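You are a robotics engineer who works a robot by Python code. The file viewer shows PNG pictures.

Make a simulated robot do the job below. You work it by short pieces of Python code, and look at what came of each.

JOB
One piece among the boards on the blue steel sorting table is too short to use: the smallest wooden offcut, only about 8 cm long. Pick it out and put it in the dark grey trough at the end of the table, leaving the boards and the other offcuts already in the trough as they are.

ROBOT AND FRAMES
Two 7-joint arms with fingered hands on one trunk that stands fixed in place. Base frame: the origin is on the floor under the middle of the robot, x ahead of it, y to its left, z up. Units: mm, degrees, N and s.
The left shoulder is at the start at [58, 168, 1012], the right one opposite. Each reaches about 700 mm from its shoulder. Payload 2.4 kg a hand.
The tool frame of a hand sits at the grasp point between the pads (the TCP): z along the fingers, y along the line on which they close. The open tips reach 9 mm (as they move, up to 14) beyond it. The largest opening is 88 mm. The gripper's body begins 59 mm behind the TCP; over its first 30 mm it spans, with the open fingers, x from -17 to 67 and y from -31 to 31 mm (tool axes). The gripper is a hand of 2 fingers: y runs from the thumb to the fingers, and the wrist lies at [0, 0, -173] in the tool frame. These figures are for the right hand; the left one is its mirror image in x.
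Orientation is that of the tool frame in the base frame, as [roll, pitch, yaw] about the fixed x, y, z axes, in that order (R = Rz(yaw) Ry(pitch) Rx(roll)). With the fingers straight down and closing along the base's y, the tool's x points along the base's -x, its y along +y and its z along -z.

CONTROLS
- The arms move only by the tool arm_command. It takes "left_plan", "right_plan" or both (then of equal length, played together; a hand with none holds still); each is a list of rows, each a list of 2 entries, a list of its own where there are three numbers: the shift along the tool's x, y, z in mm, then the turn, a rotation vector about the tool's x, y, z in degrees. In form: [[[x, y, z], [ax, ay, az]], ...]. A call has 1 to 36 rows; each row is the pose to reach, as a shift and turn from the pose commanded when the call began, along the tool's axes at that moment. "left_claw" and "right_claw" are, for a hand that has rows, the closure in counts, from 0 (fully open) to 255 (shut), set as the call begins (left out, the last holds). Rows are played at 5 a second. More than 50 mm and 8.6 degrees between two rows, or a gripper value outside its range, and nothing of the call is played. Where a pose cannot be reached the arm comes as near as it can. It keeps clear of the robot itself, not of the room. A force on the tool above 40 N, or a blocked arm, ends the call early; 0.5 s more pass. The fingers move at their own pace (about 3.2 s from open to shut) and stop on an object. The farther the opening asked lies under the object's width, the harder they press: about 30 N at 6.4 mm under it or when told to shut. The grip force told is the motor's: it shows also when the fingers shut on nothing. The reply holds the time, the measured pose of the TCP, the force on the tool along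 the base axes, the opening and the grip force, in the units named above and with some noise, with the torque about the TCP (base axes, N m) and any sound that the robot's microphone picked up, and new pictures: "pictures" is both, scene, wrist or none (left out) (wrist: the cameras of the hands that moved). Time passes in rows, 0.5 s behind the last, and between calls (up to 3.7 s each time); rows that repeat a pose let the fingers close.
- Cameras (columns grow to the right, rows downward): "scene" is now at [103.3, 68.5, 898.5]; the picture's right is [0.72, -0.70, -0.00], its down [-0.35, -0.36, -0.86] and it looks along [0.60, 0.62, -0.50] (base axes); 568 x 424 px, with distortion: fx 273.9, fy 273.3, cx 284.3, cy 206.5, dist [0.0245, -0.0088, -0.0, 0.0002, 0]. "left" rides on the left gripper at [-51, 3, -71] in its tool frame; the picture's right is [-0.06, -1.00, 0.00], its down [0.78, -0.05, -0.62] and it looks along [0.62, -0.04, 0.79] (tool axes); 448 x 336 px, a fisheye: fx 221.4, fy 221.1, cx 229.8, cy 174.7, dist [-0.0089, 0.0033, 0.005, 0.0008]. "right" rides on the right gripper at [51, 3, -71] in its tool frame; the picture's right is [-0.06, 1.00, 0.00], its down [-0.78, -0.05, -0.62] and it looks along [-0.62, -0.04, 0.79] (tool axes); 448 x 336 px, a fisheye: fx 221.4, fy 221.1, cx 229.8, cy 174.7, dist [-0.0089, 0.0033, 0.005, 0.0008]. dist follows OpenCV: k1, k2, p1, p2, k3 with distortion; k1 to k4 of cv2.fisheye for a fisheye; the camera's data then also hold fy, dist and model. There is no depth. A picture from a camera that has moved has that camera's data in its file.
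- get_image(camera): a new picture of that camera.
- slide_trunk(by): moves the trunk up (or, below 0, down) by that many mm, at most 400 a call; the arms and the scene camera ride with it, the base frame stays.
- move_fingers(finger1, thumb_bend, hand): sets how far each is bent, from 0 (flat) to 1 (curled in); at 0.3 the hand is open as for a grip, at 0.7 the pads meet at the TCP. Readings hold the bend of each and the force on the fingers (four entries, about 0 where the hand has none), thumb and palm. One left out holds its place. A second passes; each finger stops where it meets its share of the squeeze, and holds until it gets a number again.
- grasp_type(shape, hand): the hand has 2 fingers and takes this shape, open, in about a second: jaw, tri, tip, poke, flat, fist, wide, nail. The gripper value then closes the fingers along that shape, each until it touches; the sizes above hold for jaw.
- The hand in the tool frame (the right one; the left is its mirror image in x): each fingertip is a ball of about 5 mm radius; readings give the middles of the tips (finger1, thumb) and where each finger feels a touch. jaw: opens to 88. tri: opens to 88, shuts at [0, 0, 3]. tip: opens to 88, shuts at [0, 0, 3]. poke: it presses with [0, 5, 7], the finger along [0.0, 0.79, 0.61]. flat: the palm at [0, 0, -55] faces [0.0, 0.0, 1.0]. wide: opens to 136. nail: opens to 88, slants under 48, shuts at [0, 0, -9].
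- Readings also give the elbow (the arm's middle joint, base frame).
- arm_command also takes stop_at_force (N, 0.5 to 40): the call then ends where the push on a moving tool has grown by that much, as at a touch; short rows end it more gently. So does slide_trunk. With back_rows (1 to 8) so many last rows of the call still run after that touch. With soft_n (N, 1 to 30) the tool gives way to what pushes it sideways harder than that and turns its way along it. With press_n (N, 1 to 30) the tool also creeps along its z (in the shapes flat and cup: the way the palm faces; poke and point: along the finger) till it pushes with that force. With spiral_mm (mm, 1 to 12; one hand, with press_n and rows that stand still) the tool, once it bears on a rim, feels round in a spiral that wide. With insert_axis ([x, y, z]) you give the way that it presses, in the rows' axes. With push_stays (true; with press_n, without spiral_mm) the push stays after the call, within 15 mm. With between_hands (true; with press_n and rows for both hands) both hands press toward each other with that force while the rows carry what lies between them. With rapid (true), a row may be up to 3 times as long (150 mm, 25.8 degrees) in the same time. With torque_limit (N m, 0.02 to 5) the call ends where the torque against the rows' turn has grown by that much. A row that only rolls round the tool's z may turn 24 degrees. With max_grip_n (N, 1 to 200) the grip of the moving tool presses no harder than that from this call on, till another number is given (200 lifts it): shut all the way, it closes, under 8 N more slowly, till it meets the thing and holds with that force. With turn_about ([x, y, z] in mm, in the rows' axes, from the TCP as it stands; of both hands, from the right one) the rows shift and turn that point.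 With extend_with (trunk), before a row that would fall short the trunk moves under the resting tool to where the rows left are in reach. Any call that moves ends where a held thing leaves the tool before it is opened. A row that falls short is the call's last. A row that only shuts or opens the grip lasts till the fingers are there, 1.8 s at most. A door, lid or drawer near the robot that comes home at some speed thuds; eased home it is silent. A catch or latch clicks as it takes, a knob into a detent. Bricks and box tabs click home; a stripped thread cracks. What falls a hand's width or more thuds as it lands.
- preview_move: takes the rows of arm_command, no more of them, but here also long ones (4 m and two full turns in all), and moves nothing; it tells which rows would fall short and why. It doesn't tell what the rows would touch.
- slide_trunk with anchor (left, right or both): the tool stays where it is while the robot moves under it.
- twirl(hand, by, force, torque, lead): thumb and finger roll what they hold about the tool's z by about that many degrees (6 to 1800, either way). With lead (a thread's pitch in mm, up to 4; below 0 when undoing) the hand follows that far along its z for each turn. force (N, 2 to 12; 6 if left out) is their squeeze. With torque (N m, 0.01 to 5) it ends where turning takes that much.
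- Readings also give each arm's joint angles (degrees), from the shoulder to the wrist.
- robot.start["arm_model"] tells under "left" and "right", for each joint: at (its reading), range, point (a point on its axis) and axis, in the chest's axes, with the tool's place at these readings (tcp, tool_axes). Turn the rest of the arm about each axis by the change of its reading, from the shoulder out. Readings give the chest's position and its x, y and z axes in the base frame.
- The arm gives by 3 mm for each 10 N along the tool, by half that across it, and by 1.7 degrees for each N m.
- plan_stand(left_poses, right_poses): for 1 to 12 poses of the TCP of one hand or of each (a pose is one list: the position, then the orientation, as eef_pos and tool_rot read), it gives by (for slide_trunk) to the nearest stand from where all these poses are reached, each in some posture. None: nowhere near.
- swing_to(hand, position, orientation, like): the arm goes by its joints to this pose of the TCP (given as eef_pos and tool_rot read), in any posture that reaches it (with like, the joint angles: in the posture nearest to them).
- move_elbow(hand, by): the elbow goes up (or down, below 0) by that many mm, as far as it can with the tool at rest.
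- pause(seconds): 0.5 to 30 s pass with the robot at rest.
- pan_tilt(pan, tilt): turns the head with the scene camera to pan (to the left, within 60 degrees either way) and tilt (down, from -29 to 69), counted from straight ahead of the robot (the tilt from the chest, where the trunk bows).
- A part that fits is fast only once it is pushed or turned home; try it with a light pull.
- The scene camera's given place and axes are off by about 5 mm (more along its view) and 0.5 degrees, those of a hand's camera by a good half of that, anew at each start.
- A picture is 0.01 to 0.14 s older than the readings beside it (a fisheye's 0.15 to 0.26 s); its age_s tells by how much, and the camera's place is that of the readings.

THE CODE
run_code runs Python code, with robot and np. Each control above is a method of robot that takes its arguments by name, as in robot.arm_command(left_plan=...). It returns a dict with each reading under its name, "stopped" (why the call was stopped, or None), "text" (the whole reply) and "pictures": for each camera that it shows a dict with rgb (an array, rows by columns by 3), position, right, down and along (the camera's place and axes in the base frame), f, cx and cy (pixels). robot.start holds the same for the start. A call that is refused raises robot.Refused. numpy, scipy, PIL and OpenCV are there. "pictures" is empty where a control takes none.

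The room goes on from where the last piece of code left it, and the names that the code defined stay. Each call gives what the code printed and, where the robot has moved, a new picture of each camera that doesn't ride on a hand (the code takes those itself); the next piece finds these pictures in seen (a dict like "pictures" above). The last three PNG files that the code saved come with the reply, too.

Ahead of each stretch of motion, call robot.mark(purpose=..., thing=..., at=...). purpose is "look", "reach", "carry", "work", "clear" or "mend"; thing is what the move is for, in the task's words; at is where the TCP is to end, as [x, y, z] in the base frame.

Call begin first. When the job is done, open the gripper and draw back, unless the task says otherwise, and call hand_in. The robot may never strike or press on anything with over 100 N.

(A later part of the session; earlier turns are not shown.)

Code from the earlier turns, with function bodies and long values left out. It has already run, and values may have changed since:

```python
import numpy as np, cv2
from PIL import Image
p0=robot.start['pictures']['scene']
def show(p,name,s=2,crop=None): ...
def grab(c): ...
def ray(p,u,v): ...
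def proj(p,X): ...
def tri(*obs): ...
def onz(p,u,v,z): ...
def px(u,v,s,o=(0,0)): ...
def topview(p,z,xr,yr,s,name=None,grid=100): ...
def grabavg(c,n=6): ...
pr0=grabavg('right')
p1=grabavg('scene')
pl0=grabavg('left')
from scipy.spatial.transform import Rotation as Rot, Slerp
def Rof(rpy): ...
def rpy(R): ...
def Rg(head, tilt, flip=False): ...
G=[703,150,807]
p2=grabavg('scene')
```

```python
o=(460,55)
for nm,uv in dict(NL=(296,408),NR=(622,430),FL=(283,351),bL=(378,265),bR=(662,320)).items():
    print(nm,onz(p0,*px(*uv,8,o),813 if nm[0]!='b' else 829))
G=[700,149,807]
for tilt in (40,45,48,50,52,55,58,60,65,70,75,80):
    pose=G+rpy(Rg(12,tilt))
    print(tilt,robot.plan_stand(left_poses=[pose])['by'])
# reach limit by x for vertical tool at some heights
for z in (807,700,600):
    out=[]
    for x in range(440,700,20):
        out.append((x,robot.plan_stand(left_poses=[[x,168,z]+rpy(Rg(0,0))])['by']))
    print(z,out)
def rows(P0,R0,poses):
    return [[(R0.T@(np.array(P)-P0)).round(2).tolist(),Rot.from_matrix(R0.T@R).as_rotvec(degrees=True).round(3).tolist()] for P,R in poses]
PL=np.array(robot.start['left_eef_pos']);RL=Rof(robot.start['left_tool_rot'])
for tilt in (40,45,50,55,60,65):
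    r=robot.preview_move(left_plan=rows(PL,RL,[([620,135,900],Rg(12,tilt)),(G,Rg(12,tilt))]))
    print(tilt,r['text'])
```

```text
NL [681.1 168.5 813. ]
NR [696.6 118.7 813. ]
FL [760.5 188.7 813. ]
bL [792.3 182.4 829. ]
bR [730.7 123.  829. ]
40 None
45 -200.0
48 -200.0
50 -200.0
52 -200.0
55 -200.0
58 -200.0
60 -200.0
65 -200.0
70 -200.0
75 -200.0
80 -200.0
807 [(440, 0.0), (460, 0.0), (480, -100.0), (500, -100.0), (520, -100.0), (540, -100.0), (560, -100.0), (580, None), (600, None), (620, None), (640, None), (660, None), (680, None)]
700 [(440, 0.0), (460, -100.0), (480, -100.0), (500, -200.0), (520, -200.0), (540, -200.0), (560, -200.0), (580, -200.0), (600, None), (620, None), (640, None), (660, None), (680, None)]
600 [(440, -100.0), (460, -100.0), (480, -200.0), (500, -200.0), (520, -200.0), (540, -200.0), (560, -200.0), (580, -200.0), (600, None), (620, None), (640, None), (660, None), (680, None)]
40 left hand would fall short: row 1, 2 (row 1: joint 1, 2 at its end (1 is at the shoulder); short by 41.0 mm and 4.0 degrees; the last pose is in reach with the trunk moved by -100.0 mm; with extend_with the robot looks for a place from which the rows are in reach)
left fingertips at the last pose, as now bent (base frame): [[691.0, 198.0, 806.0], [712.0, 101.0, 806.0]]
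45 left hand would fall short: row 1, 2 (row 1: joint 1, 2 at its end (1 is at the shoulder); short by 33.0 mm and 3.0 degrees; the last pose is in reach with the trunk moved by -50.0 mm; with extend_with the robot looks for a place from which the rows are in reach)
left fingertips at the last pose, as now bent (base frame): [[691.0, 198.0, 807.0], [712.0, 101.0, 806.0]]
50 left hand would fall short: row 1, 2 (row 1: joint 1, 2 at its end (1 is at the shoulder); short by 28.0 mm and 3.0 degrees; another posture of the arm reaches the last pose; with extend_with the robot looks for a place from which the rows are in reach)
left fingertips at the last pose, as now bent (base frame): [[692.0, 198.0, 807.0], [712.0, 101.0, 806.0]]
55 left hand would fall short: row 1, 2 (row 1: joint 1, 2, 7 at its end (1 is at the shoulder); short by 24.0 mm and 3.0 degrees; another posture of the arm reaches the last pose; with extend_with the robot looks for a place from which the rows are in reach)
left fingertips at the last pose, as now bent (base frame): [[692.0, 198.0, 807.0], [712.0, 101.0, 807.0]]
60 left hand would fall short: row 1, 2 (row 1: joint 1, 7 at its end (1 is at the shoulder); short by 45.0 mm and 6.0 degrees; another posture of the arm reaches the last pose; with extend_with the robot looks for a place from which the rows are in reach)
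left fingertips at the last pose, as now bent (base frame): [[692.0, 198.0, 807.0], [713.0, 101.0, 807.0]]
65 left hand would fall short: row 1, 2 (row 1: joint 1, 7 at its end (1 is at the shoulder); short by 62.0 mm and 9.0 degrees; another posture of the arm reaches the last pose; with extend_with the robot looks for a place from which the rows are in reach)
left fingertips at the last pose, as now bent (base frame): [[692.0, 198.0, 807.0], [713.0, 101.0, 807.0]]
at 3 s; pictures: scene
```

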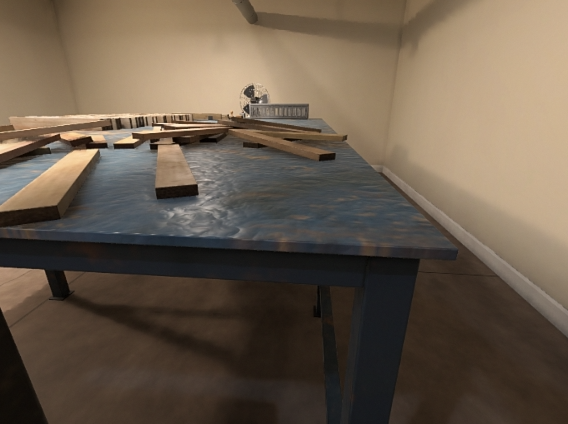

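```python
from scipy.optimize import least_squares
M=robot.start['arm_model']['left']
at=np.array(M['at']);rng=np.array(M['range']);pts=np.array(M['point']);axs=np.array(M['axis']);axs/=np.linalg.norm(axs,axis=1)[:,None]
def fk(q,cp,cR):
    R=np.eye(3);t=np.zeros(3);J=[]
    for i in range(7):
        J.append(cR@(R@pts[i]+t)+cp)
        Ri=Rot.from_rotvec(axs[i]*np.radians(q[i]-at[i])).as_matrix()
        t=t+R@(pts[i]-Ri@pts[i]);R=R@Ri
    return cR@(R@np.array(M['tcp'])+t)+cp, cR@R@np.array(M['tool_axes']).T, np.array(J)
cp=np.array(robot.start['chest position']);cR=np.array(robot.start['chest axes']).T
P,R,J=fk(at,cp,cR);print(P,rpy(R),J.round())
def ik(P,R,q0,cp,cR,w=0.02):
    def f(q):
        p,r,_=fk(q,cp,cR)
        return np.r_[p-P,5*Rot.from_matrix(r.T@R).as_rotvec(degrees=True),w*(q-q0)]
    s=least_squares(f,np.clip(q0,rng[:,0]+1,rng[:,1]-1),bounds=(rng[:,0],rng[:,1]))
    return s.x,np.linalg.norm(s.fun[:6])
# guess of the chest 110 mm lower
cp2=np.array([90,0,905.]);cR2=Rot.from_euler('y',20,degrees=True).as_matrix()
rs=np.random.RandomState(0)
for nm,(P,R) in dict(grasp=(np.array(G,float),Rg(14,45)),pre=(np.array([645,135,880.]),Rg(14,45)),place=(np.array([480,360,552.]),Rg(25,45))).items():
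    sols=[]
    for k in range(40):
        q,e=ik(P,R,rs.uniform(rng[:,0],rng[:,1]),cp2,cR2,0.002)
        if e<1: sols.append(q)
    print(nm)
    for q in sorted(sols,key=lambda q:q[2]): print('  ',q.round(),fk(q,cp2,cR2)[2][3].round())
print(r.keys())
```

```text
[ 287.48451  372.79169 1083.30813] [179.98, 0.13, -180.0] [[  58.  102. 1012.]
 [  58.  166. 1012.]
 [  51.  237. 1052.]
 [  59.  398. 1155.]
 [ 132.  406. 1197.]
 [ 287.  373. 1256.]
 [ 287.  373. 1201.]]
grasp
   [ 137.   10. -147.   60.  -81.   38.  -24.] [ 355.  200. 1003.]
   [ 137.   10. -147.   60.  -81.   38.  -24.] [ 355.  200. 1003.]
   [ 121.   22. -106.   60. -114.   59.  -28.] [363. 243. 944.]
   [ 115.   23.  -94.   60. -122.   64.  -31.] [365. 246. 923.]
   [106.  22. -74.  60.  44. -72. 143.] [366. 243. 889.]
   [102.  21. -65.  60.  38. -74. 139.] [367. 238. 875.]
   [100.  20. -62.  60.  36. -75. 138.] [367. 236. 869.]
   [ 98.  18. -56.  60.  31. -77. 135.] [367. 230. 859.]
   [  91.   12.  -36.   60. -164.   81.  -54.] [366. 206. 832.]
   [  91.   12.  -36.   60. -164.   81.  -54.] [366. 206. 832.]
   [ 89.  10. -32.  60.  12. -82. 123.] [366. 198. 827.]
   [ 86.   2. -16.  60.  -2. -83. 114.] [364. 169. 814.]
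   [ 85.  -6.   0.  60. 164.  81. -75.] [361. 136. 810.]
   [ 85.  -6.   0.  60. 164.  81. -75.] [361. 136. 810.]
   [ 85. -10.   7.  60. -22. -80. 101.] [359. 122. 812.]
   [ 88. -20.  28.  60. -39. -74.  91.] [355.  84. 827.]
   [ 89. -21.  29.  60. 140.  73. -90.] [354.  82. 829.]
   [ 89. -22.  32.  60. -43. -72.  89.] [354.  77. 832.]
   [ 90. -23.  34.  60. 136.  72. -92.] [353.  75. 834.]
   [ 90. -23.  34.  60. -44. -72.  88.] [353.  75. 834.]
   [ 137.  -23.  146.   60. -135.  -25.   88.] [343.  75. 995.]
   [ 137.  -23.  146.   60. -135.  -25.   88.] [343.  75. 995.]
pre
   [ 137.   27. -112.   79.   73.  -67.  160.] [ 335.  268. 1006.]
   [ 117.   29.  -79.   79. -126.   84.  -29.] [353. 274. 936.]
   [114.  28. -74.  79.  50. -86. 149.] [355. 272. 924.]
   [  92.   13.  -33.   79.   17. -101.  127.] [367. 214. 842.]
   [  92.   13.  -32.   79. -164.  101.  -54.] [367. 213. 840.]
   [  90.    9.  -26.   79.    9. -102.  122.] [367. 197. 831.]
   [ 86.  -8.  -3.  79. 164. 101. -77.] [361. 129. 814.]
   [ 86.  -8.  -3.  79. 164. 101. -77.] [361. 129. 814.]
   [ 86. -13.   4.  79. 156.  99. -83.] [358. 106. 816.]
   [ 86. -14.   5.  79. -25. -99.  97.] [357. 104. 817.]
   [ 87. -21.  15.  79. -35. -95.  89.] [351.  75. 825.]
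   [ 87. -23.  17.  79. -37. -94.  88.] [350.  70. 828.]
   [ 88. -23.  18.  79. -37. -94.  88.] [349.  68. 828.]
   [ 88. -23.  18.  79. -37. -94.  88.] [349.  68. 828.]
   [ 88. -23.  18.  79. 143.  94. -92.] [349.  68. 828.]
   [ 88. -23.  18.  79. 143.  94. -92.] [349.  68. 828.]
place
   [  98.   67. -127.  101.    8.  -47. -154.] [227. 406. 857.]
   [  91.   68. -118.  101.    8.  -47. -158.] [219. 408. 849.]
   [  87.   69. -113.  101.    8.  -47. -161.] [214. 410. 844.]
   [  87.   69. -112.  101.    8.  -47. -161.] [213. 410. 843.]
   [  65.   70.  -85.  101.    9.  -49. -172.] [191. 411. 819.]
   [ 37.  65. -48. 101.  10. -51. 172.] [162. 404. 780.]
   [ 16.  37.  -3. 101.   9. -57. 132.] [119. 330. 683.]
   [ 16.  36.  -2. 101.   9. -57. 130.] [119. 326. 680.]
   [-58. 147.  -1. 101.  -2. -45. -98.] [333. 314. 923.]
   [ 16.  29.   5. 101.   8. -58. 120.] [119. 298. 662.]
   [ 17.  21.  11. 101.   7. -59. 111.] [122. 270. 649.]
   [ -59.  134.   12.  101.    2.  -45. -119.] [298. 359. 910.]
   [ 18.  18.  14. 101.   6. -59. 108.] [125. 259. 644.]
   [ 22.   8.  23. 101.   4. -61.  94.] [140. 214. 634.]
   [ 44. -19.  58. 101.  -4. -61.  50.] [229. 100. 666.]
   [ 53. -23.  70. 101.  -6. -60.  39.] [256.  85. 688.]
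   [ 53. -23.  70. 101.  -6. -60.  39.] [256.  85. 688.]
   [ 53. -23.  70. 101.  -6. -60.  39.] [256.  85. 688.]
dict_keys(['stopped', 'text', 'left hand would fall short', 'left fingertips at the last pose, as now bent (base frame)', 'pictures'])
at 3 s; pictures: none, as the robot has not moved
```

```python
import re,time
def need(P,R):
    t=robot.preview_move(left_plan=rows(PL,RL,[(P,R)]))['text']
    m=re.search(r'trunk moved by (-?[\d.]+)',t)
    if m: return float(m.group(1))
    if 'another posture' in t or 'fall short' not in t: return 0
    return t[:200]
t0=time.time()
for tilt in (47,44,41,38,35,32,29,25,20):
    R=Rg(14,tilt);W=np.array(G)-173*R[:,2]
    print(tilt,W.round(),need(G,R))
for P in ([480,360,552],[440,350,552],[520,340,552],[560,330,552]):
    R=Rg(20,42);W=np.array(P)-173*R[:,2]
    print(P,W.round(),need(P,R))
print(time.time()-t0)
```

```text
47 [577. 118. 925.] -50.0
44 [583. 120. 931.] -50.0
41 [590. 122. 938.] -50.0
38 [597. 123. 943.] -100.0
35 [604. 125. 949.] -150.0
32 [611. 127. 954.] left hand would fall short: row 1 (row 1: joint 1, 2 at its end (1 is at the shoulder); short by 145.0 mm and 9.0 degrees; no clear posture reaches the last pose from here; with extend_with the robot 
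29 [619. 129. 958.] left hand would fall short: row 1 (row 1: joint 1, 2 at its end (1 is at the shoulder); short by 150.0 mm and 9.0 degrees; no clear posture reaches the last pose from here; with extend_with the robot 
25 [629. 131. 964.] left hand would fall short: row 1 (row 1: joint 1, 2 at its end (1 is at the shoulder); short by 159.0 mm and 9.0 degrees; no clear posture reaches the last pose from here; with extend_with the robot 
20 [643. 135. 970.] left hand would fall short: row 1 (row 1: joint 1, 2 at its end (1 is at the shoulder); short by 170.0 mm and 8.0 degrees; no clear posture reaches the last pose from here; with extend_with the robot 
[480, 360, 552] [371. 320. 681.] 0
[440, 350, 552] [331. 310. 681.] 0
[520, 340, 552] [411. 300. 681.] 0
[560, 330, 552] [451. 290. 681.] -100.0
3.6923224925994873
at 3 s; pictures: scene
```

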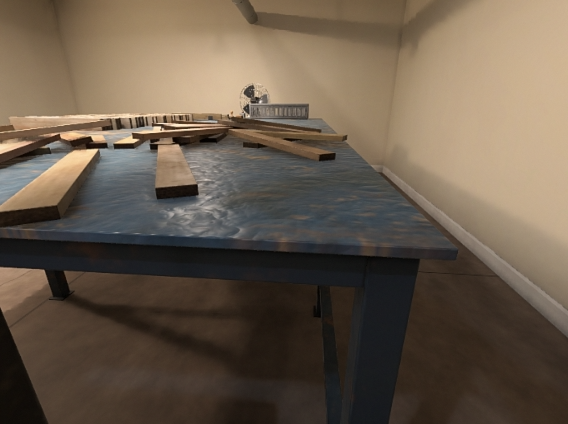

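```python
robot.mark(purpose="look",thing="smallest wooden offcut",at=[291.3,375.7,1080.0])
r=robot.pan_tilt(pan=22,tilt=18)
p3=grabavg('scene')
robot.mark(purpose="reach",thing="smallest wooden offcut",at=[702,149,811])
r=robot.slide_trunk(by=-80)
print(r['text'])
cp=np.array(r['chest position']);cR=np.array(r['chest axes']).T
qn=np.array(r['left_joint angles'])
Ppre=np.array([635,133,925.]);Rpre=Rg(13.5,48)
for q0 in ([120,35,-75,70,50,-86,149],[130,30,-95,70,60,-75,155],[120,35,-75,70,-130,86,-31]):
    q,e=ik(Ppre,Rpre,np.array(q0,float),cp,cR)
    print('pre',q.round(),round(e,2),fk(q,cp,cR)[2][3].round())
    for s in np.linspace(0,1,6):
        P,R,J=fk(qn+(q-qn)*s,cp,cR);print('    ',P.round(),R[:,2].round(2),J[3].round())
for head in (-10,10,30,50):
  for q0 in ([90,70,-85,80,9,-49,160],[90,70,-85,80,-160,49,0]):
    q,e=ik(np.array([500,360,552.]),Rg(head,48),np.array(q0,float),cp,cR)
    print('place',head,q.round(),round(e,2),fk(q,cp,cR)[2][[3,5]].round().tolist())
show(p3,'s3c.png',7,(250,100,410,190))
```

```text
clock: 6.9
left_eef_pos: [290.6, 375.4, 1001.4]
left_tool_rot: [-179.8, -0.3, 179.9]
left_force: [-0.1, 0.0, 0.7]
left_wrist_torque: [-0.01, -0.01, 0.0]
left_finger_gap: 88.0
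left_finger_force: 0.0
left_shape: jaw
left_bend: [0.3, 0.3]
left_finger forces: [0.0, 0.0, 0.0, 0.0, 0.1, 0.0]
left_fingertips: [[-0.3, 48.5, 3.3], [-0.2, -50.1, 3.5]]
left_joint angles: [29.6, 122.5, 7.0, 97.2, 126.2, -108.9, 100.4]
left_elbow: [56.4, 394.2, 1077.4]
right_eef_pos: [357.6, -6.7, 935.1]
right_tool_rot: [-179.8, -0.2, -180.0]
right_force: [-1.2, 0.2, 0.0]
right_wrist_torque: [-0.01, 0.01, -0.01]
right_finger_gap: 88.1
right_finger_force: 0.0
right_shape: jaw
right_bend: [0.3, 0.3]
right_finger forces: [0.0, 0.0, 0.0, 0.0, 0.0, 0.0]
right_fingertips: [[-0.5, 48.6, 4.2], [0.4, -49.9, 3.5]]
right_joint angles: [114.1, 18.6, -64.5, 102.5, 108.6, -115.3, 0.6]
right_elbow: [327.2, -229.6, 994.2]
trunk travel left (down, up): [-163.0, 687.0]
chest position: [58.2, 1.7, 934.5]
chest axes: [[0.9757, -0.0003, -0.2192], [0.0, 1.0, -0.0013], [0.2192, 0.0013, 0.9757]]
head pan, tilt: [21.9, 22.8]
pre [110.  26. -79.  72.  51. -81. 148.] 0.0 [327. 260. 971.]
     [ 288.  374. 1003.] [-0. -0. -1.] [  57.  394. 1081.]
     [322. 436. 927.] [ 0.16 -0.14 -0.98] [ 66. 433. 993.]
     [397. 428. 848.] [ 0.24 -0.2  -0.95] [122. 436. 922.]
     [494. 359. 814.] [ 0.3  -0.16 -0.94] [205. 404. 893.]
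     [582. 253. 841.] [ 0.45 -0.   -0.89] [283. 342. 913.]
     [635. 133. 925.] [ 0.72  0.17 -0.67] [327. 260. 971.]
pre [121.  26. -97.  72.  63. -72. 154.] 0.0 [ 318.  262. 1007.]
     [ 288.  374. 1003.] [-0. -0. -1.] [  57.  394. 1081.]
     [323. 432. 920.] [ 0.17 -0.19 -0.97] [ 64. 433. 991.]
     [402. 413. 840.] [ 0.24 -0.27 -0.93] [124. 435. 923.]
     [500. 333. 808.] [ 0.29 -0.23 -0.93] [209. 403. 903.]
     [583. 230. 838.] [ 0.44 -0.05 -0.9 ] [284. 341. 937.]
     [635. 133. 925.] [ 0.72  0.17 -0.67] [ 318.  262. 1007.]
pre [ 110.   26.  -79.   72. -129.   81.  -32.] 0.0 [327. 260. 971.]
     [ 288.  374. 1003.] [-0. -0. -1.] [  57.  394. 1081.]
     [402. 537. 984.] [ 0.62  0.44 -0.65] [ 66. 433. 993.]
     [ 507.  546. 1023.] [0.88 0.48 0.06] [122. 436. 922.]
     [ 598.  342. 1035.] [ 0.9  -0.25  0.34] [205. 404. 893.]
     [619. 138. 939.] [ 0.67 -0.67 -0.33] [283. 342. 913.]
     [635. 133. 925.] [ 0.72  0.17 -0.67] [327. 260. 971.]
place -10 [ 62.  63. -92.  73.  11.  -2. 163.] 0.01 [[187.0, 397.0, 835.0], [373.0, 382.0, 668.0]]
place -10 [  62.   63.  -92.   72. -164.    2.  -22.] 0.01 [[186.0, 397.0, 835.0], [373.0, 382.0, 668.0]]
place 10 [ 50.  61. -74.  80.   7. -27. 172.] 0.02 [[176.0, 391.0, 813.0], [373.0, 338.0, 668.0]]
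place 10 [  33.   55.  -45.   80. -164.   29.  -32.] 0.09 [[152.0, 379.0, 778.0], [373.0, 338.0, 668.0]]
place 30 [ 38.  51. -52.  82.   4. -49. 172.] 0.02 [[171.0, 366.0, 771.0], [389.0, 296.0, 668.0]]
place 30 [  97.   43. -147.   81. -164.   43.   47.] 11.3 [[279.0, 342.0, 888.0], [398.0, 292.0, 673.0]]
place 50 [ 34.  37. -34.  77.  -6. -67. 172.] 0.02 [[180.0, 317.0, 729.0], [417.0, 261.0, 668.0]]
place 50 [  66.   49.  -92.   77. -164.   64.   23.] 0.01 [[234.0, 354.0, 812.0], [417.0, 262.0, 668.0]]
at 7 s; pictures: scene, s3c.png
```

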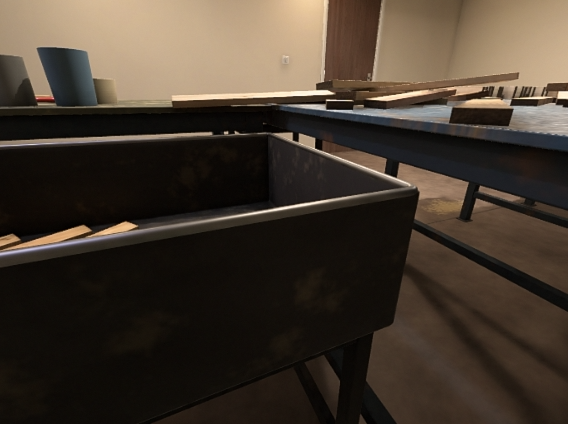

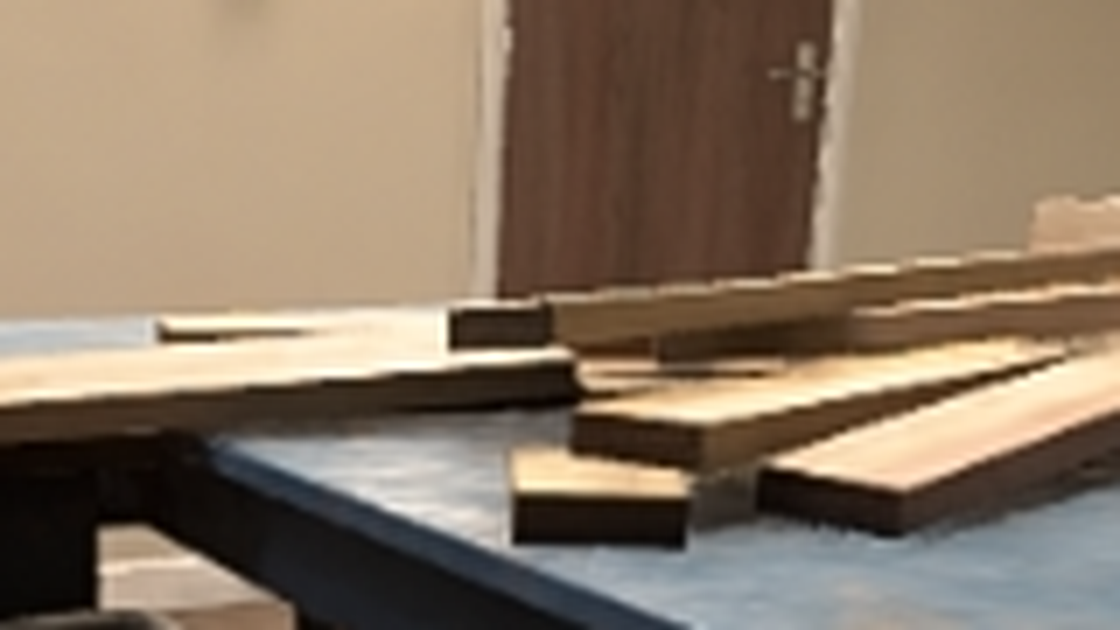

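```python
p4=grabavg('scene')
robot.mark(purpose="reach",thing="smallest wooden offcut",at=Ppre.tolist())
try:
    r=robot.swing_to(hand='left',position=Ppre.tolist(),orientation=rpy(Rpre),like=[118,26,-92,72,60,-75,152])
    print(r['text'])
    pl1=grabavg('left')
    show(pl1,'l1.png',2.5)
    topview(pl1,813,(600,960),(-20,320),3,'t3.png',grid=20)
except robot.Refused as e: print('refused',e)
```

```text
clock: 10.5
left_eef_pos: [634.3, 134.0, 925.8]
left_tool_rot: [-179.9, 47.9, -166.2]
left_force: [-0.6, 0.1, 0.1]
left_wrist_torque: [-0.01, -0.02, 0.01]
left_finger_gap: 88.0
left_finger_force: 0.1
left_shape: jaw
left_bend: [0.3, 0.3]
left_finger forces: [0.2, 0.0, 0.0, 0.0, 0.0, 0.0]
left_fingertips: [[-0.3, 48.5, 3.3], [-0.2, -50.1, 3.5]]
left_joint angles: [115.5, 26.6, -86.9, 73.1, 56.8, -77.7, 151.6]
left_elbow: [321.7, 264.7, 987.1]
right_eef_pos: [357.1, -8.0, 934.3]
right_tool_rot: [-179.9, -0.2, -180.0]
right_force: [-1.2, -0.2, -0.6]
right_wrist_torque: [-0.02, 0.0, 0.0]
right_finger_gap: 88.1
right_finger_force: 0.1
right_shape: jaw
right_bend: [0.3, 0.3]
right_finger forces: [0.0, 0.0, 0.1, 0.0, 0.1, 0.0]
right_fingertips: [[-0.5, 48.6, 4.2], [0.4, -49.9, 3.5]]
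right_joint angles: [114.2, 18.5, -64.4, 102.7, 108.8, -115.4, 0.9]
right_elbow: [327.6, -229.1, 996.9]
trunk travel left (down, up): [-163.0, 687.0]
chest position: [59.2, 0.4, 935.0]
chest axes: [[0.9753, -0.0001, -0.2207], [0.0, 1.0, -0.0004], [0.2207, 0.0004, 0.9753]]
head pan, tilt: [21.9, 22.9]
at 10 s; pictures: scene, l1.png, t3.png
```

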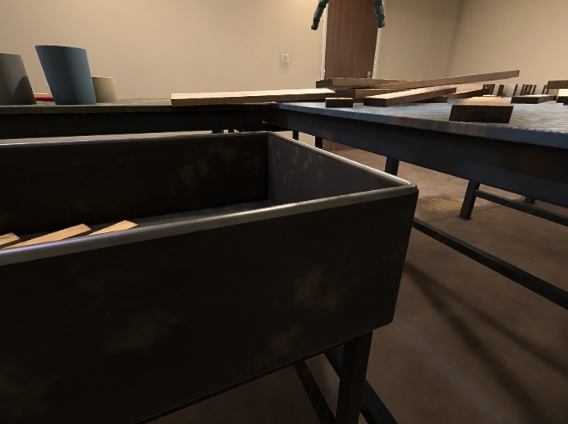

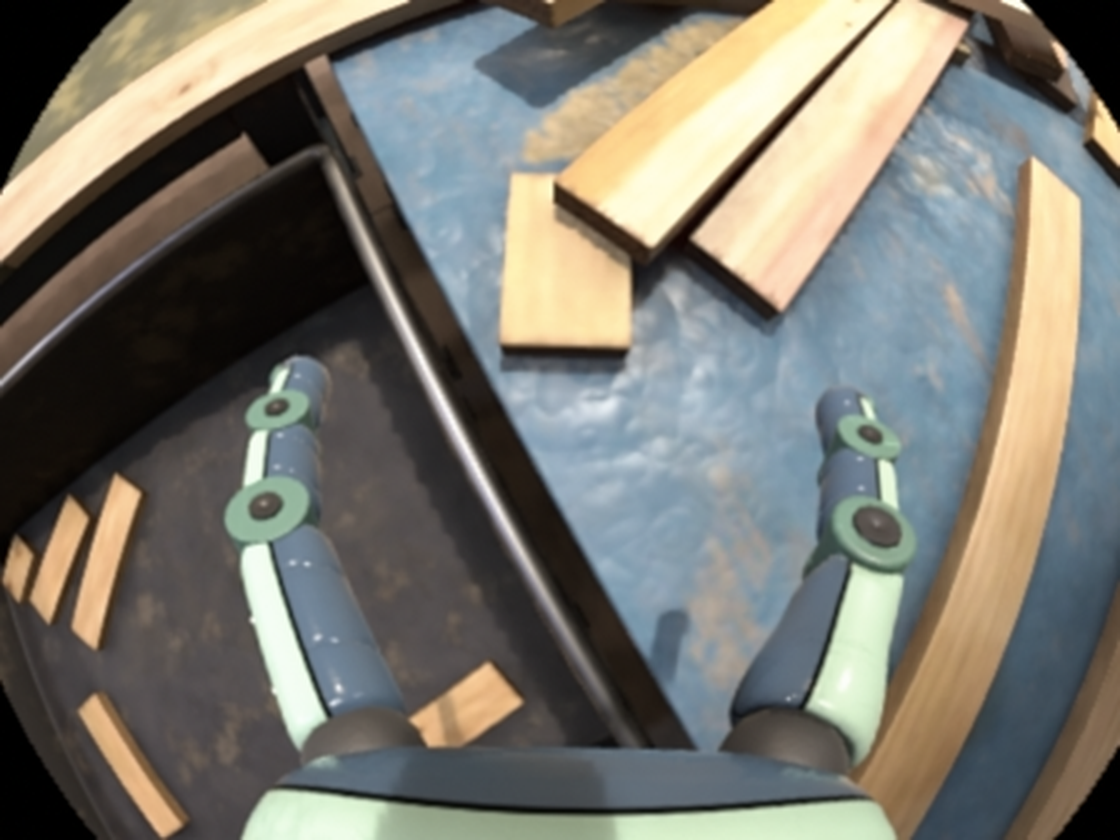

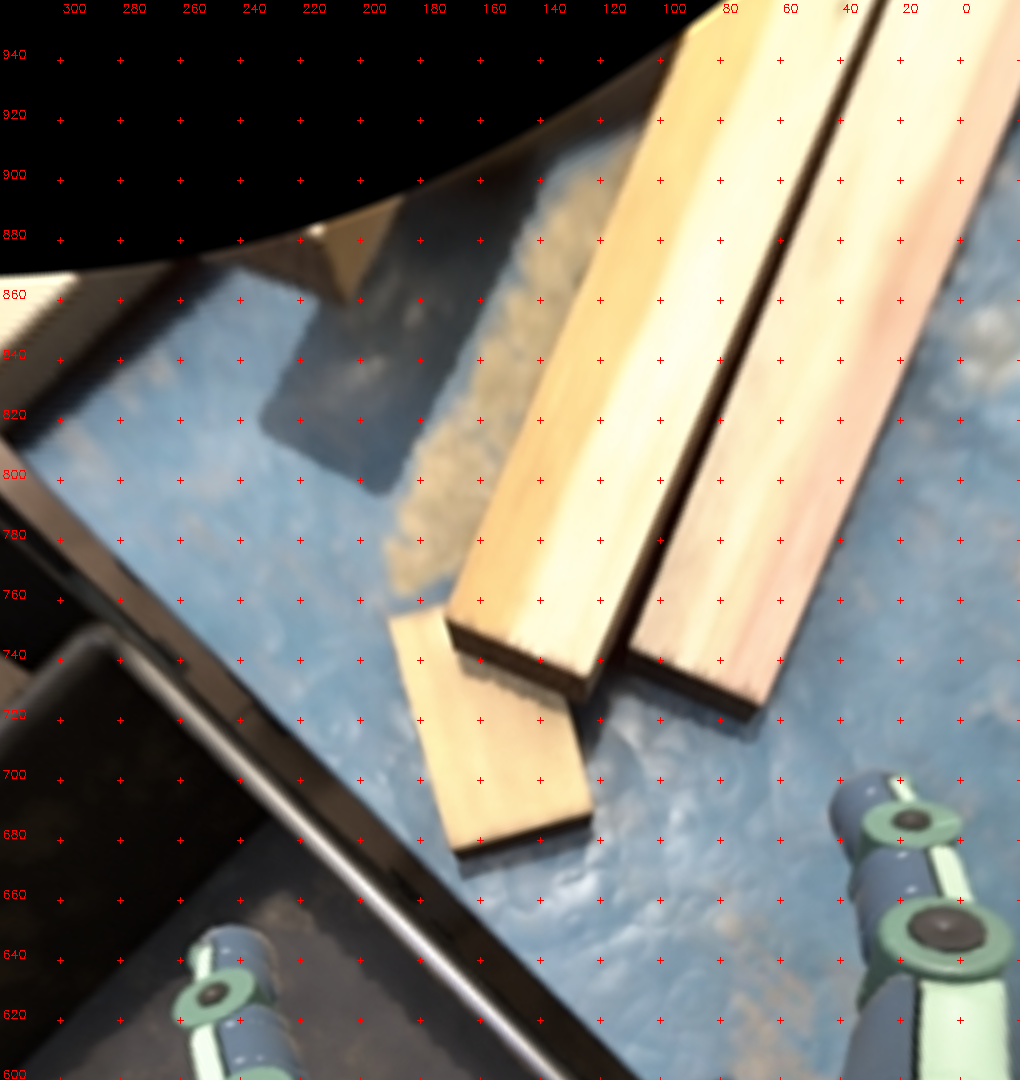

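```python
p5=grabavg('scene',10)
show(p5,'s5c.png',12,(305,65,400,125))
show(pl1,'l1c.png',10,(190,55,300,155))
o3=(250,100)
cs=dict(NL=((500,344),(513,493),(801,571)),NR=((630,345),(688,497),(748,584)),FL=((511,174),(510,452),None),bL=((555,181),(575,413),(786,626)),bR=((649,250),(706,425),(746,621)),pL=((691,238),(758,467),None),pR=((781,311),(906,490),None))
for k,(a,b,c) in cs.items():
    print(k,tri((pl1,*px(*a,2.5)),(p3,*px(*b,7,o3))), tri((pl1,*px(*a,2.5)),(pr0,*px(*c,2.5))) if c else '', onz(pl1,*px(*a,2.5),815))
P=np.array(r['left_eef_pos']);R=Rof(r['left_tool_rot'])
tips=[P+R@np.array(t) for t in r['left_fingertips']]
print(tips,(proj(pl1,tips)+.5)*2.5,proj(p5,tips))
im=np.array(Image.fromarray(p5['rgb']).crop((295,0,405,50)).resize((1100,500),Image.LANCZOS))
for u,v in proj(p5,tips): cv2.circle(im,(int((u-295+.5)*10),int((v+.5)*10)),30,(255,0,0),1)
Image.fromarray(im).save('s5t.png')
```

```text
NL (array([676.5, 170.9, 813. ]), [1.4, 1.4]) (array([677.2, 167.9, 813.4]), [1.6, 1.6]) [676.1 169.1 815. ]
NR (array([690.5, 123.1, 813. ]), [0.7, 0.7]) (array([691.8, 121.6, 810.9]), [0.8, 0.8]) [689.9 122.6 815. ]
FL (array([753.5, 192. , 812. ]), [1.0, 1.0])  [751.5 190.1 815. ]
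bL (array([744.2, 169.2, 827.5]), [0.7, 0.7]) (array([746.9, 167.5, 825.1]), [1.7, 1.7]) [753.1 171.  815. ]
bR (array([723.8, 125.5, 829. ]), [0.3, 0.3]) (array([726.3, 123.9, 826.6]), [2.1, 2.1]) [732.  125.3 815. ]
pL (array([744.3, 110.5, 813.9]), [0.8, 0.8])  [743.8 109.9 815. ]
pR (array([725.5,  65.9, 812.8]), [0.1, 0.1])  [724.3  66.6 815. ]
[array([625.36667353, 181.74135797, 923.75343772]), array([648.84112347,  85.97627264, 923.66052832])] [[291.21852864 389.77026822]
 [852.20948146 417.77228862]] [[315.41502096  24.5072198 ]
 [380.56235872  22.15957152]]
at 10 s; pictures: s5c.png, l1c.png, s5t.png
```

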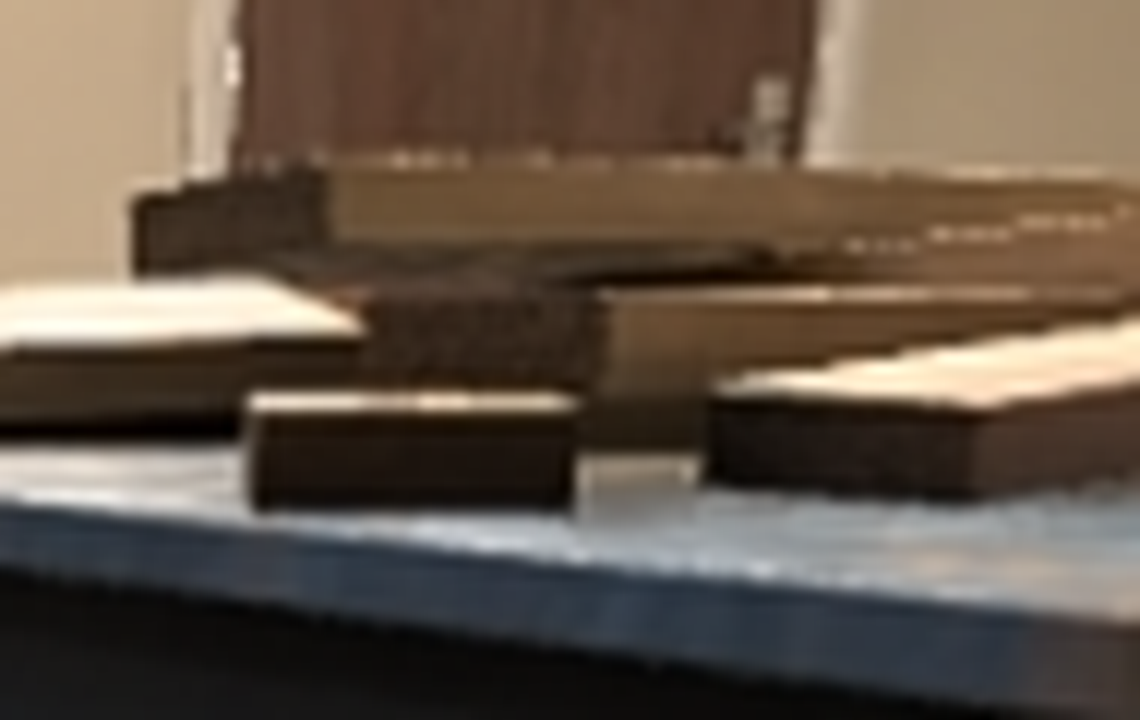

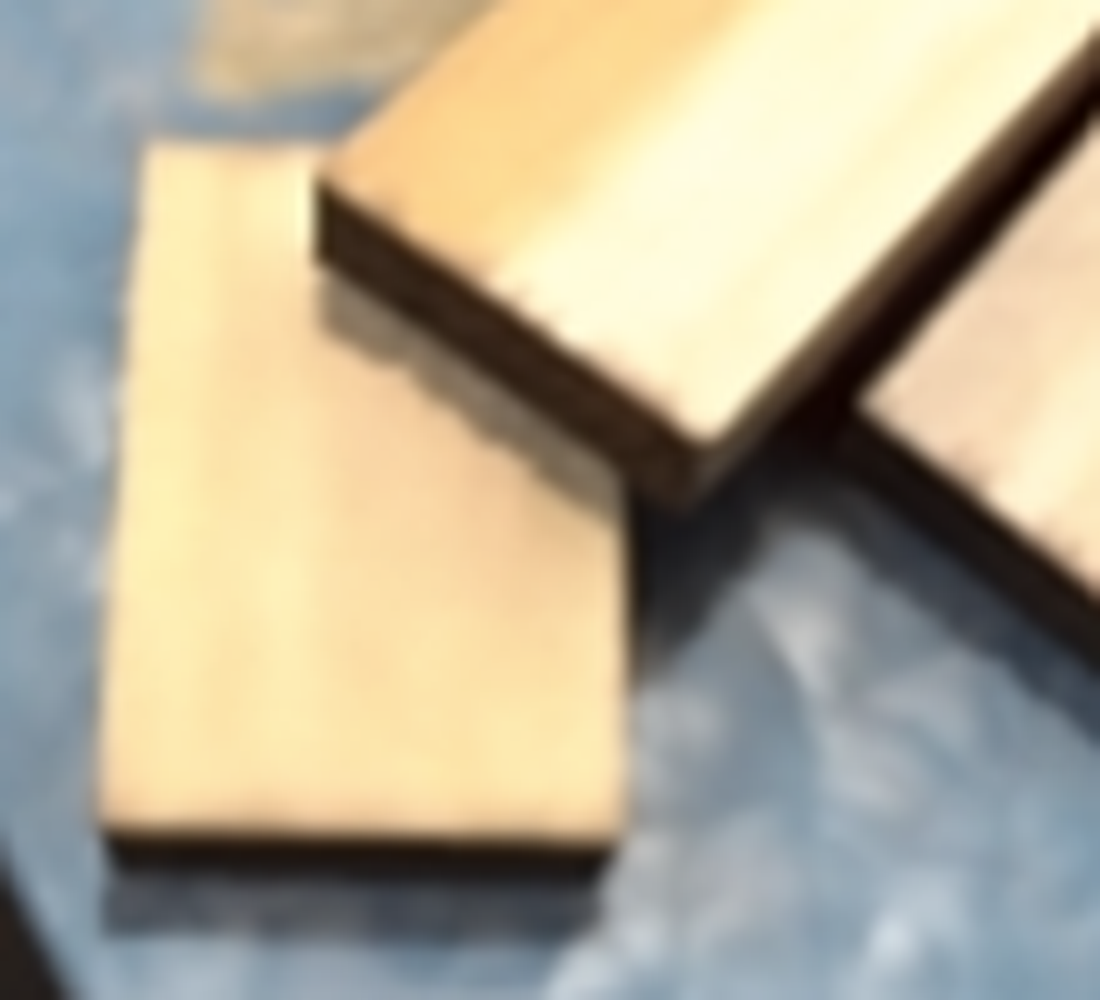

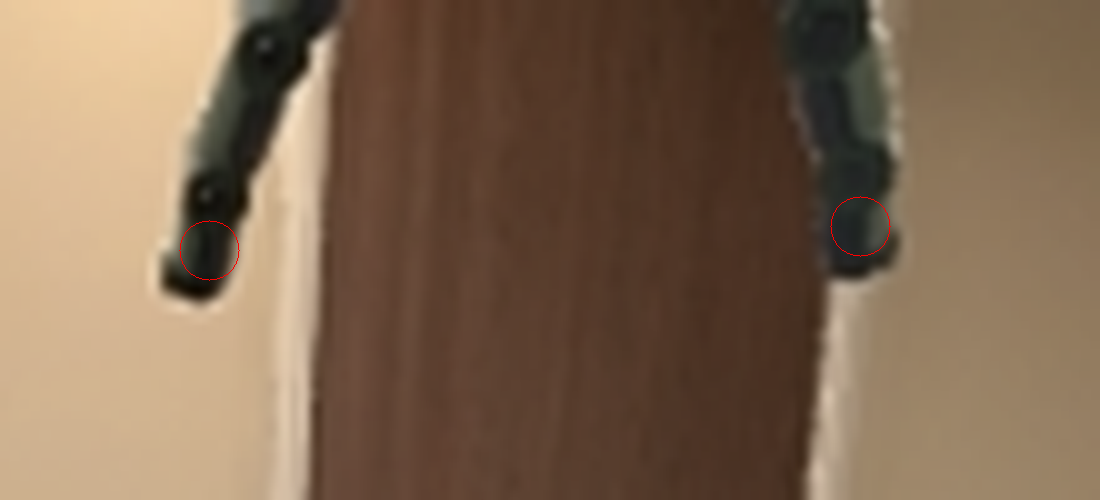

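```python
cmdP=Ppre.copy();cmdR=Rpre.copy()
def brief(r):
    for k in ('stopped','clock','left_eef_pos','left_tool_rot','left_force','left_wrist_torque','left_finger_gap','left_finger_force','left_finger forces','left_fingertips','left_joint angles','left_elbow','chest position'): print(k,r.get(k))
    for l in r['text'].splitlines():
        if any(w in l for w in ('sound','touch','heard','short','stop')): print('>>',l)
def go(poses,**kw):
    global cmdP,cmdR
    r=robot.arm_command(left_plan=rows(cmdP,cmdR,poses),**kw)
    if r['stopped']: cmdP=np.array(r['left_eef_pos']);cmdR=Rof(r['left_tool_rot'])
    else: cmdP=np.array(poses[-1][0],float);cmdR=poses[-1][1]
    brief(r);return r
def line(P0,R0,P1,R1,n,ease=True):
    sl=Slerp([0,1],Rot.from_matrix([R0,R1]));out=[]
    for i in range(1,n+1):
        s=i/n
        if ease: s=s*s*(3-2*s)
        out.append((P0+(P1-P0)*s,sl(s).as_matrix()))
    return out
head=15.6;h=np.array([np.cos(np.radians(head)),np.sin(np.radians(head)),0]);lat=np.array([-h[1],h[0],0])
RG=Rg(head,48)
PG=np.array([683.5,146.3,813.])+16*h+0.5*lat
Pa=PG+np.array([0,0,14])-7*h
path=line(cmdP,cmdR,Pa,RG,8)
print(robot.preview_move(left_plan=rows(cmdP,cmdR,path+[(PG,RG)]))['text'])
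robot.mark(purpose="reach",thing="smallest wooden offcut",at=PG.round().tolist())
r=go(path,left_claw=58)
print('cmd',cmdP)
pl2=grabavg('left');p6=grabavg('scene')
show(pl2,'l2.png',2.5);show(p6,'s6c.png',12,(300,65,395,125))
topview(pl2,813,(640,800),(70,230),5,'t4.png',grid=10)
```

```text
every row is in reach
left fingertips at the last pose, as now bent (base frame): [[688.0, 199.0, 811.0], [714.0, 104.0, 811.0]]
stopped None
clock 12.6
left_eef_pos [692.7, 150.2, 825.7]
left_tool_rot [-179.9, 47.8, -164.5]
left_force [0.5, -0.1, 0.2]
left_wrist_torque [-0.02, -0.02, 0.0]
left_finger_gap 67.6
left_finger_force 0.1
left_finger forces [0.0, 0.1, 0.0, 0.1, 0.1, 0.0]
left_fingertips [[-0.3, 38.5, 3.6], [0.7, -40.2, 2.9]]
left_joint angles [103.3, 18.2, -87.8, 50.8, 50.3, -62.1, 147.3]
left_elbow [338.7, 228.5, 934.1]
chest position [59.3, 0.3, 935.0]
cmd [692.03400319 149.20185967 827.        ]
at 13 s; pictures: scene, l2.png, s6c.png, t4.png
```

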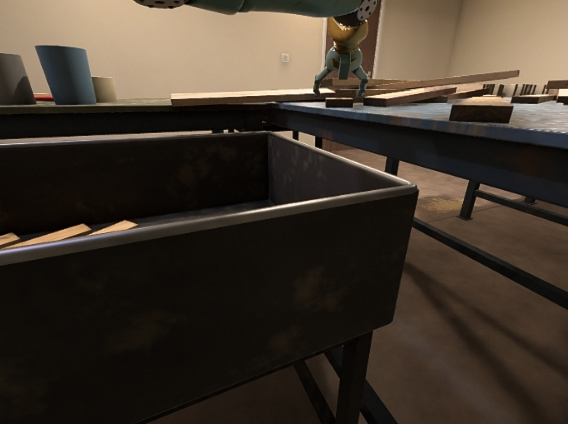

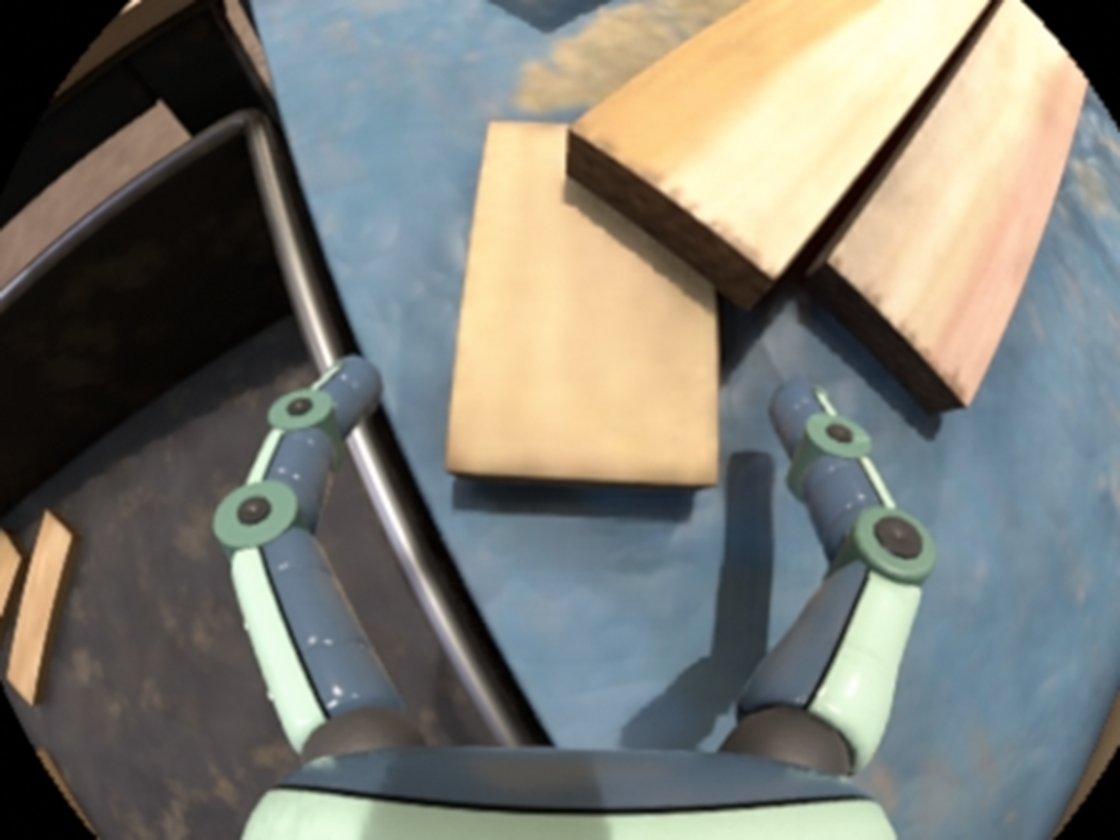

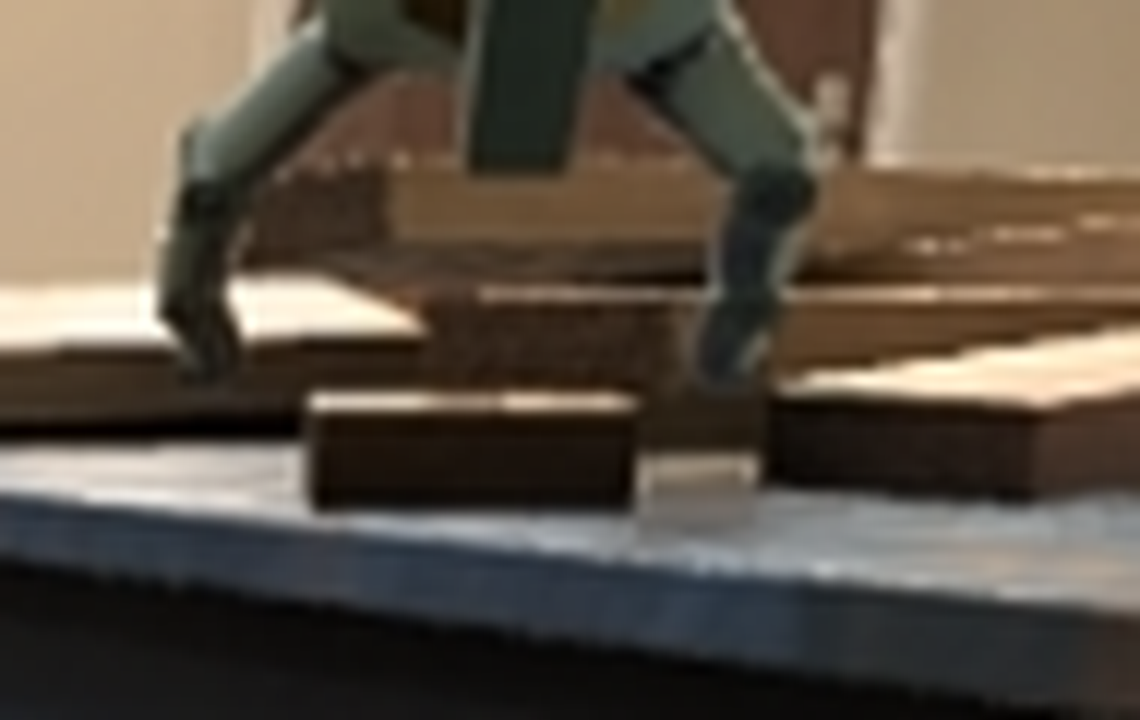

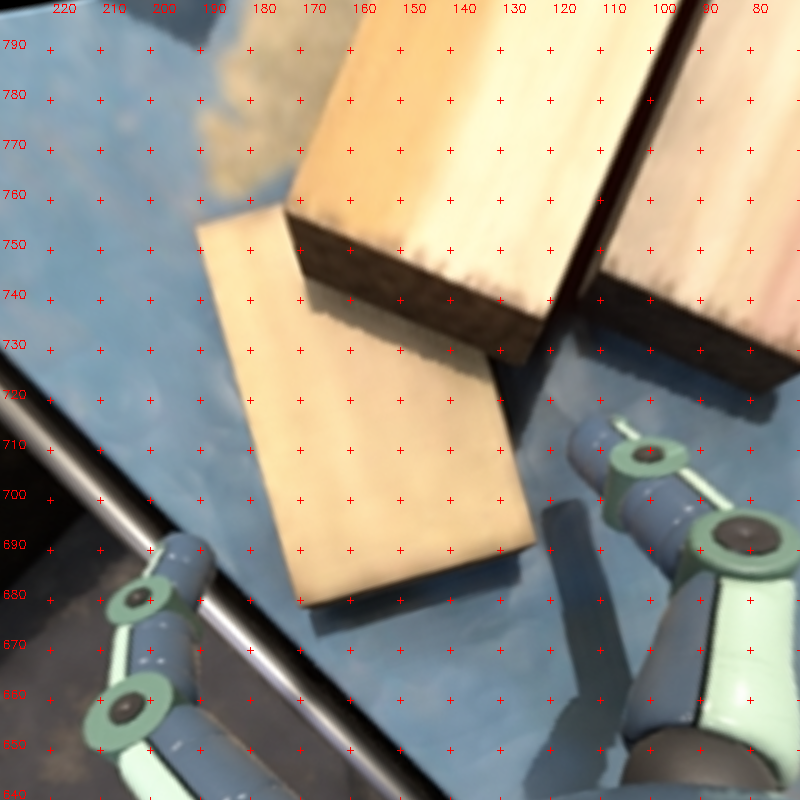

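```python
PG=cmdP+10.5*h-0.7*lat+np.array([0,0,-15.3])
r=go(line(cmdP,cmdR,PG,RG,4),stop_at_force=6)
if not r['stopped']:
    r=go([(PG,RG)]*3,left_claw=255,max_grip_n=22)
pl3=grabavg('left');p7=grabavg('scene')
show(pl3,'l3.png',2.5);show(p7,'s7c.png',12,(300,65,395,125))
```

```text
stopped None
clock 14.6
left_eef_pos [703.1, 151.6, 811.2]
left_tool_rot [-179.9, 47.8, -164.5]
left_force [-0.3, -0.5, 0.6]
left_wrist_torque [0.02, 0.0, 0.02]
left_finger_gap 67.7
left_finger_force 0.0
left_finger forces [0.1, 0.1, 0.0, 0.0, 0.1, 0.1]
left_fingertips [[-0.3, 38.5, 3.6], [0.7, -40.2, 2.9]]
left_joint angles [101.6, 15.2, -87.3, 43.8, 50.3, -58.5, 144.6]
left_elbow [340.5, 210.0, 925.4]
chest position [59.4, 0.3, 935.0]
stopped None
clock 17.0
left_eef_pos [703.2, 151.6, 811.2]
left_tool_rot [180.0, 47.8, -164.5]
left_force [0.0, -0.3, -0.4]
left_wrist_torque [0.01, 0.01, -0.02]
left_finger_gap 40.2
left_finger_force 22.1
left_finger forces [22.7, 0.1, 0.1, 0.0, 22.9, 0.0]
left_fingertips [[0.0, 20.9, 4.3], [0.0, -33.7, 2.9]]
left_joint angles [101.6, 15.2, -87.3, 43.8, 50.4, -58.6, 144.6]
left_elbow [340.5, 210.0, 925.4]
chest position [59.4, 0.3, 935.0]
>> left_touch: [[-0.4, 19.1, 4.1], [0.6, -30.4, 2.3]]
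at 17 s; pictures: scene, l3.png, s7c.png
```

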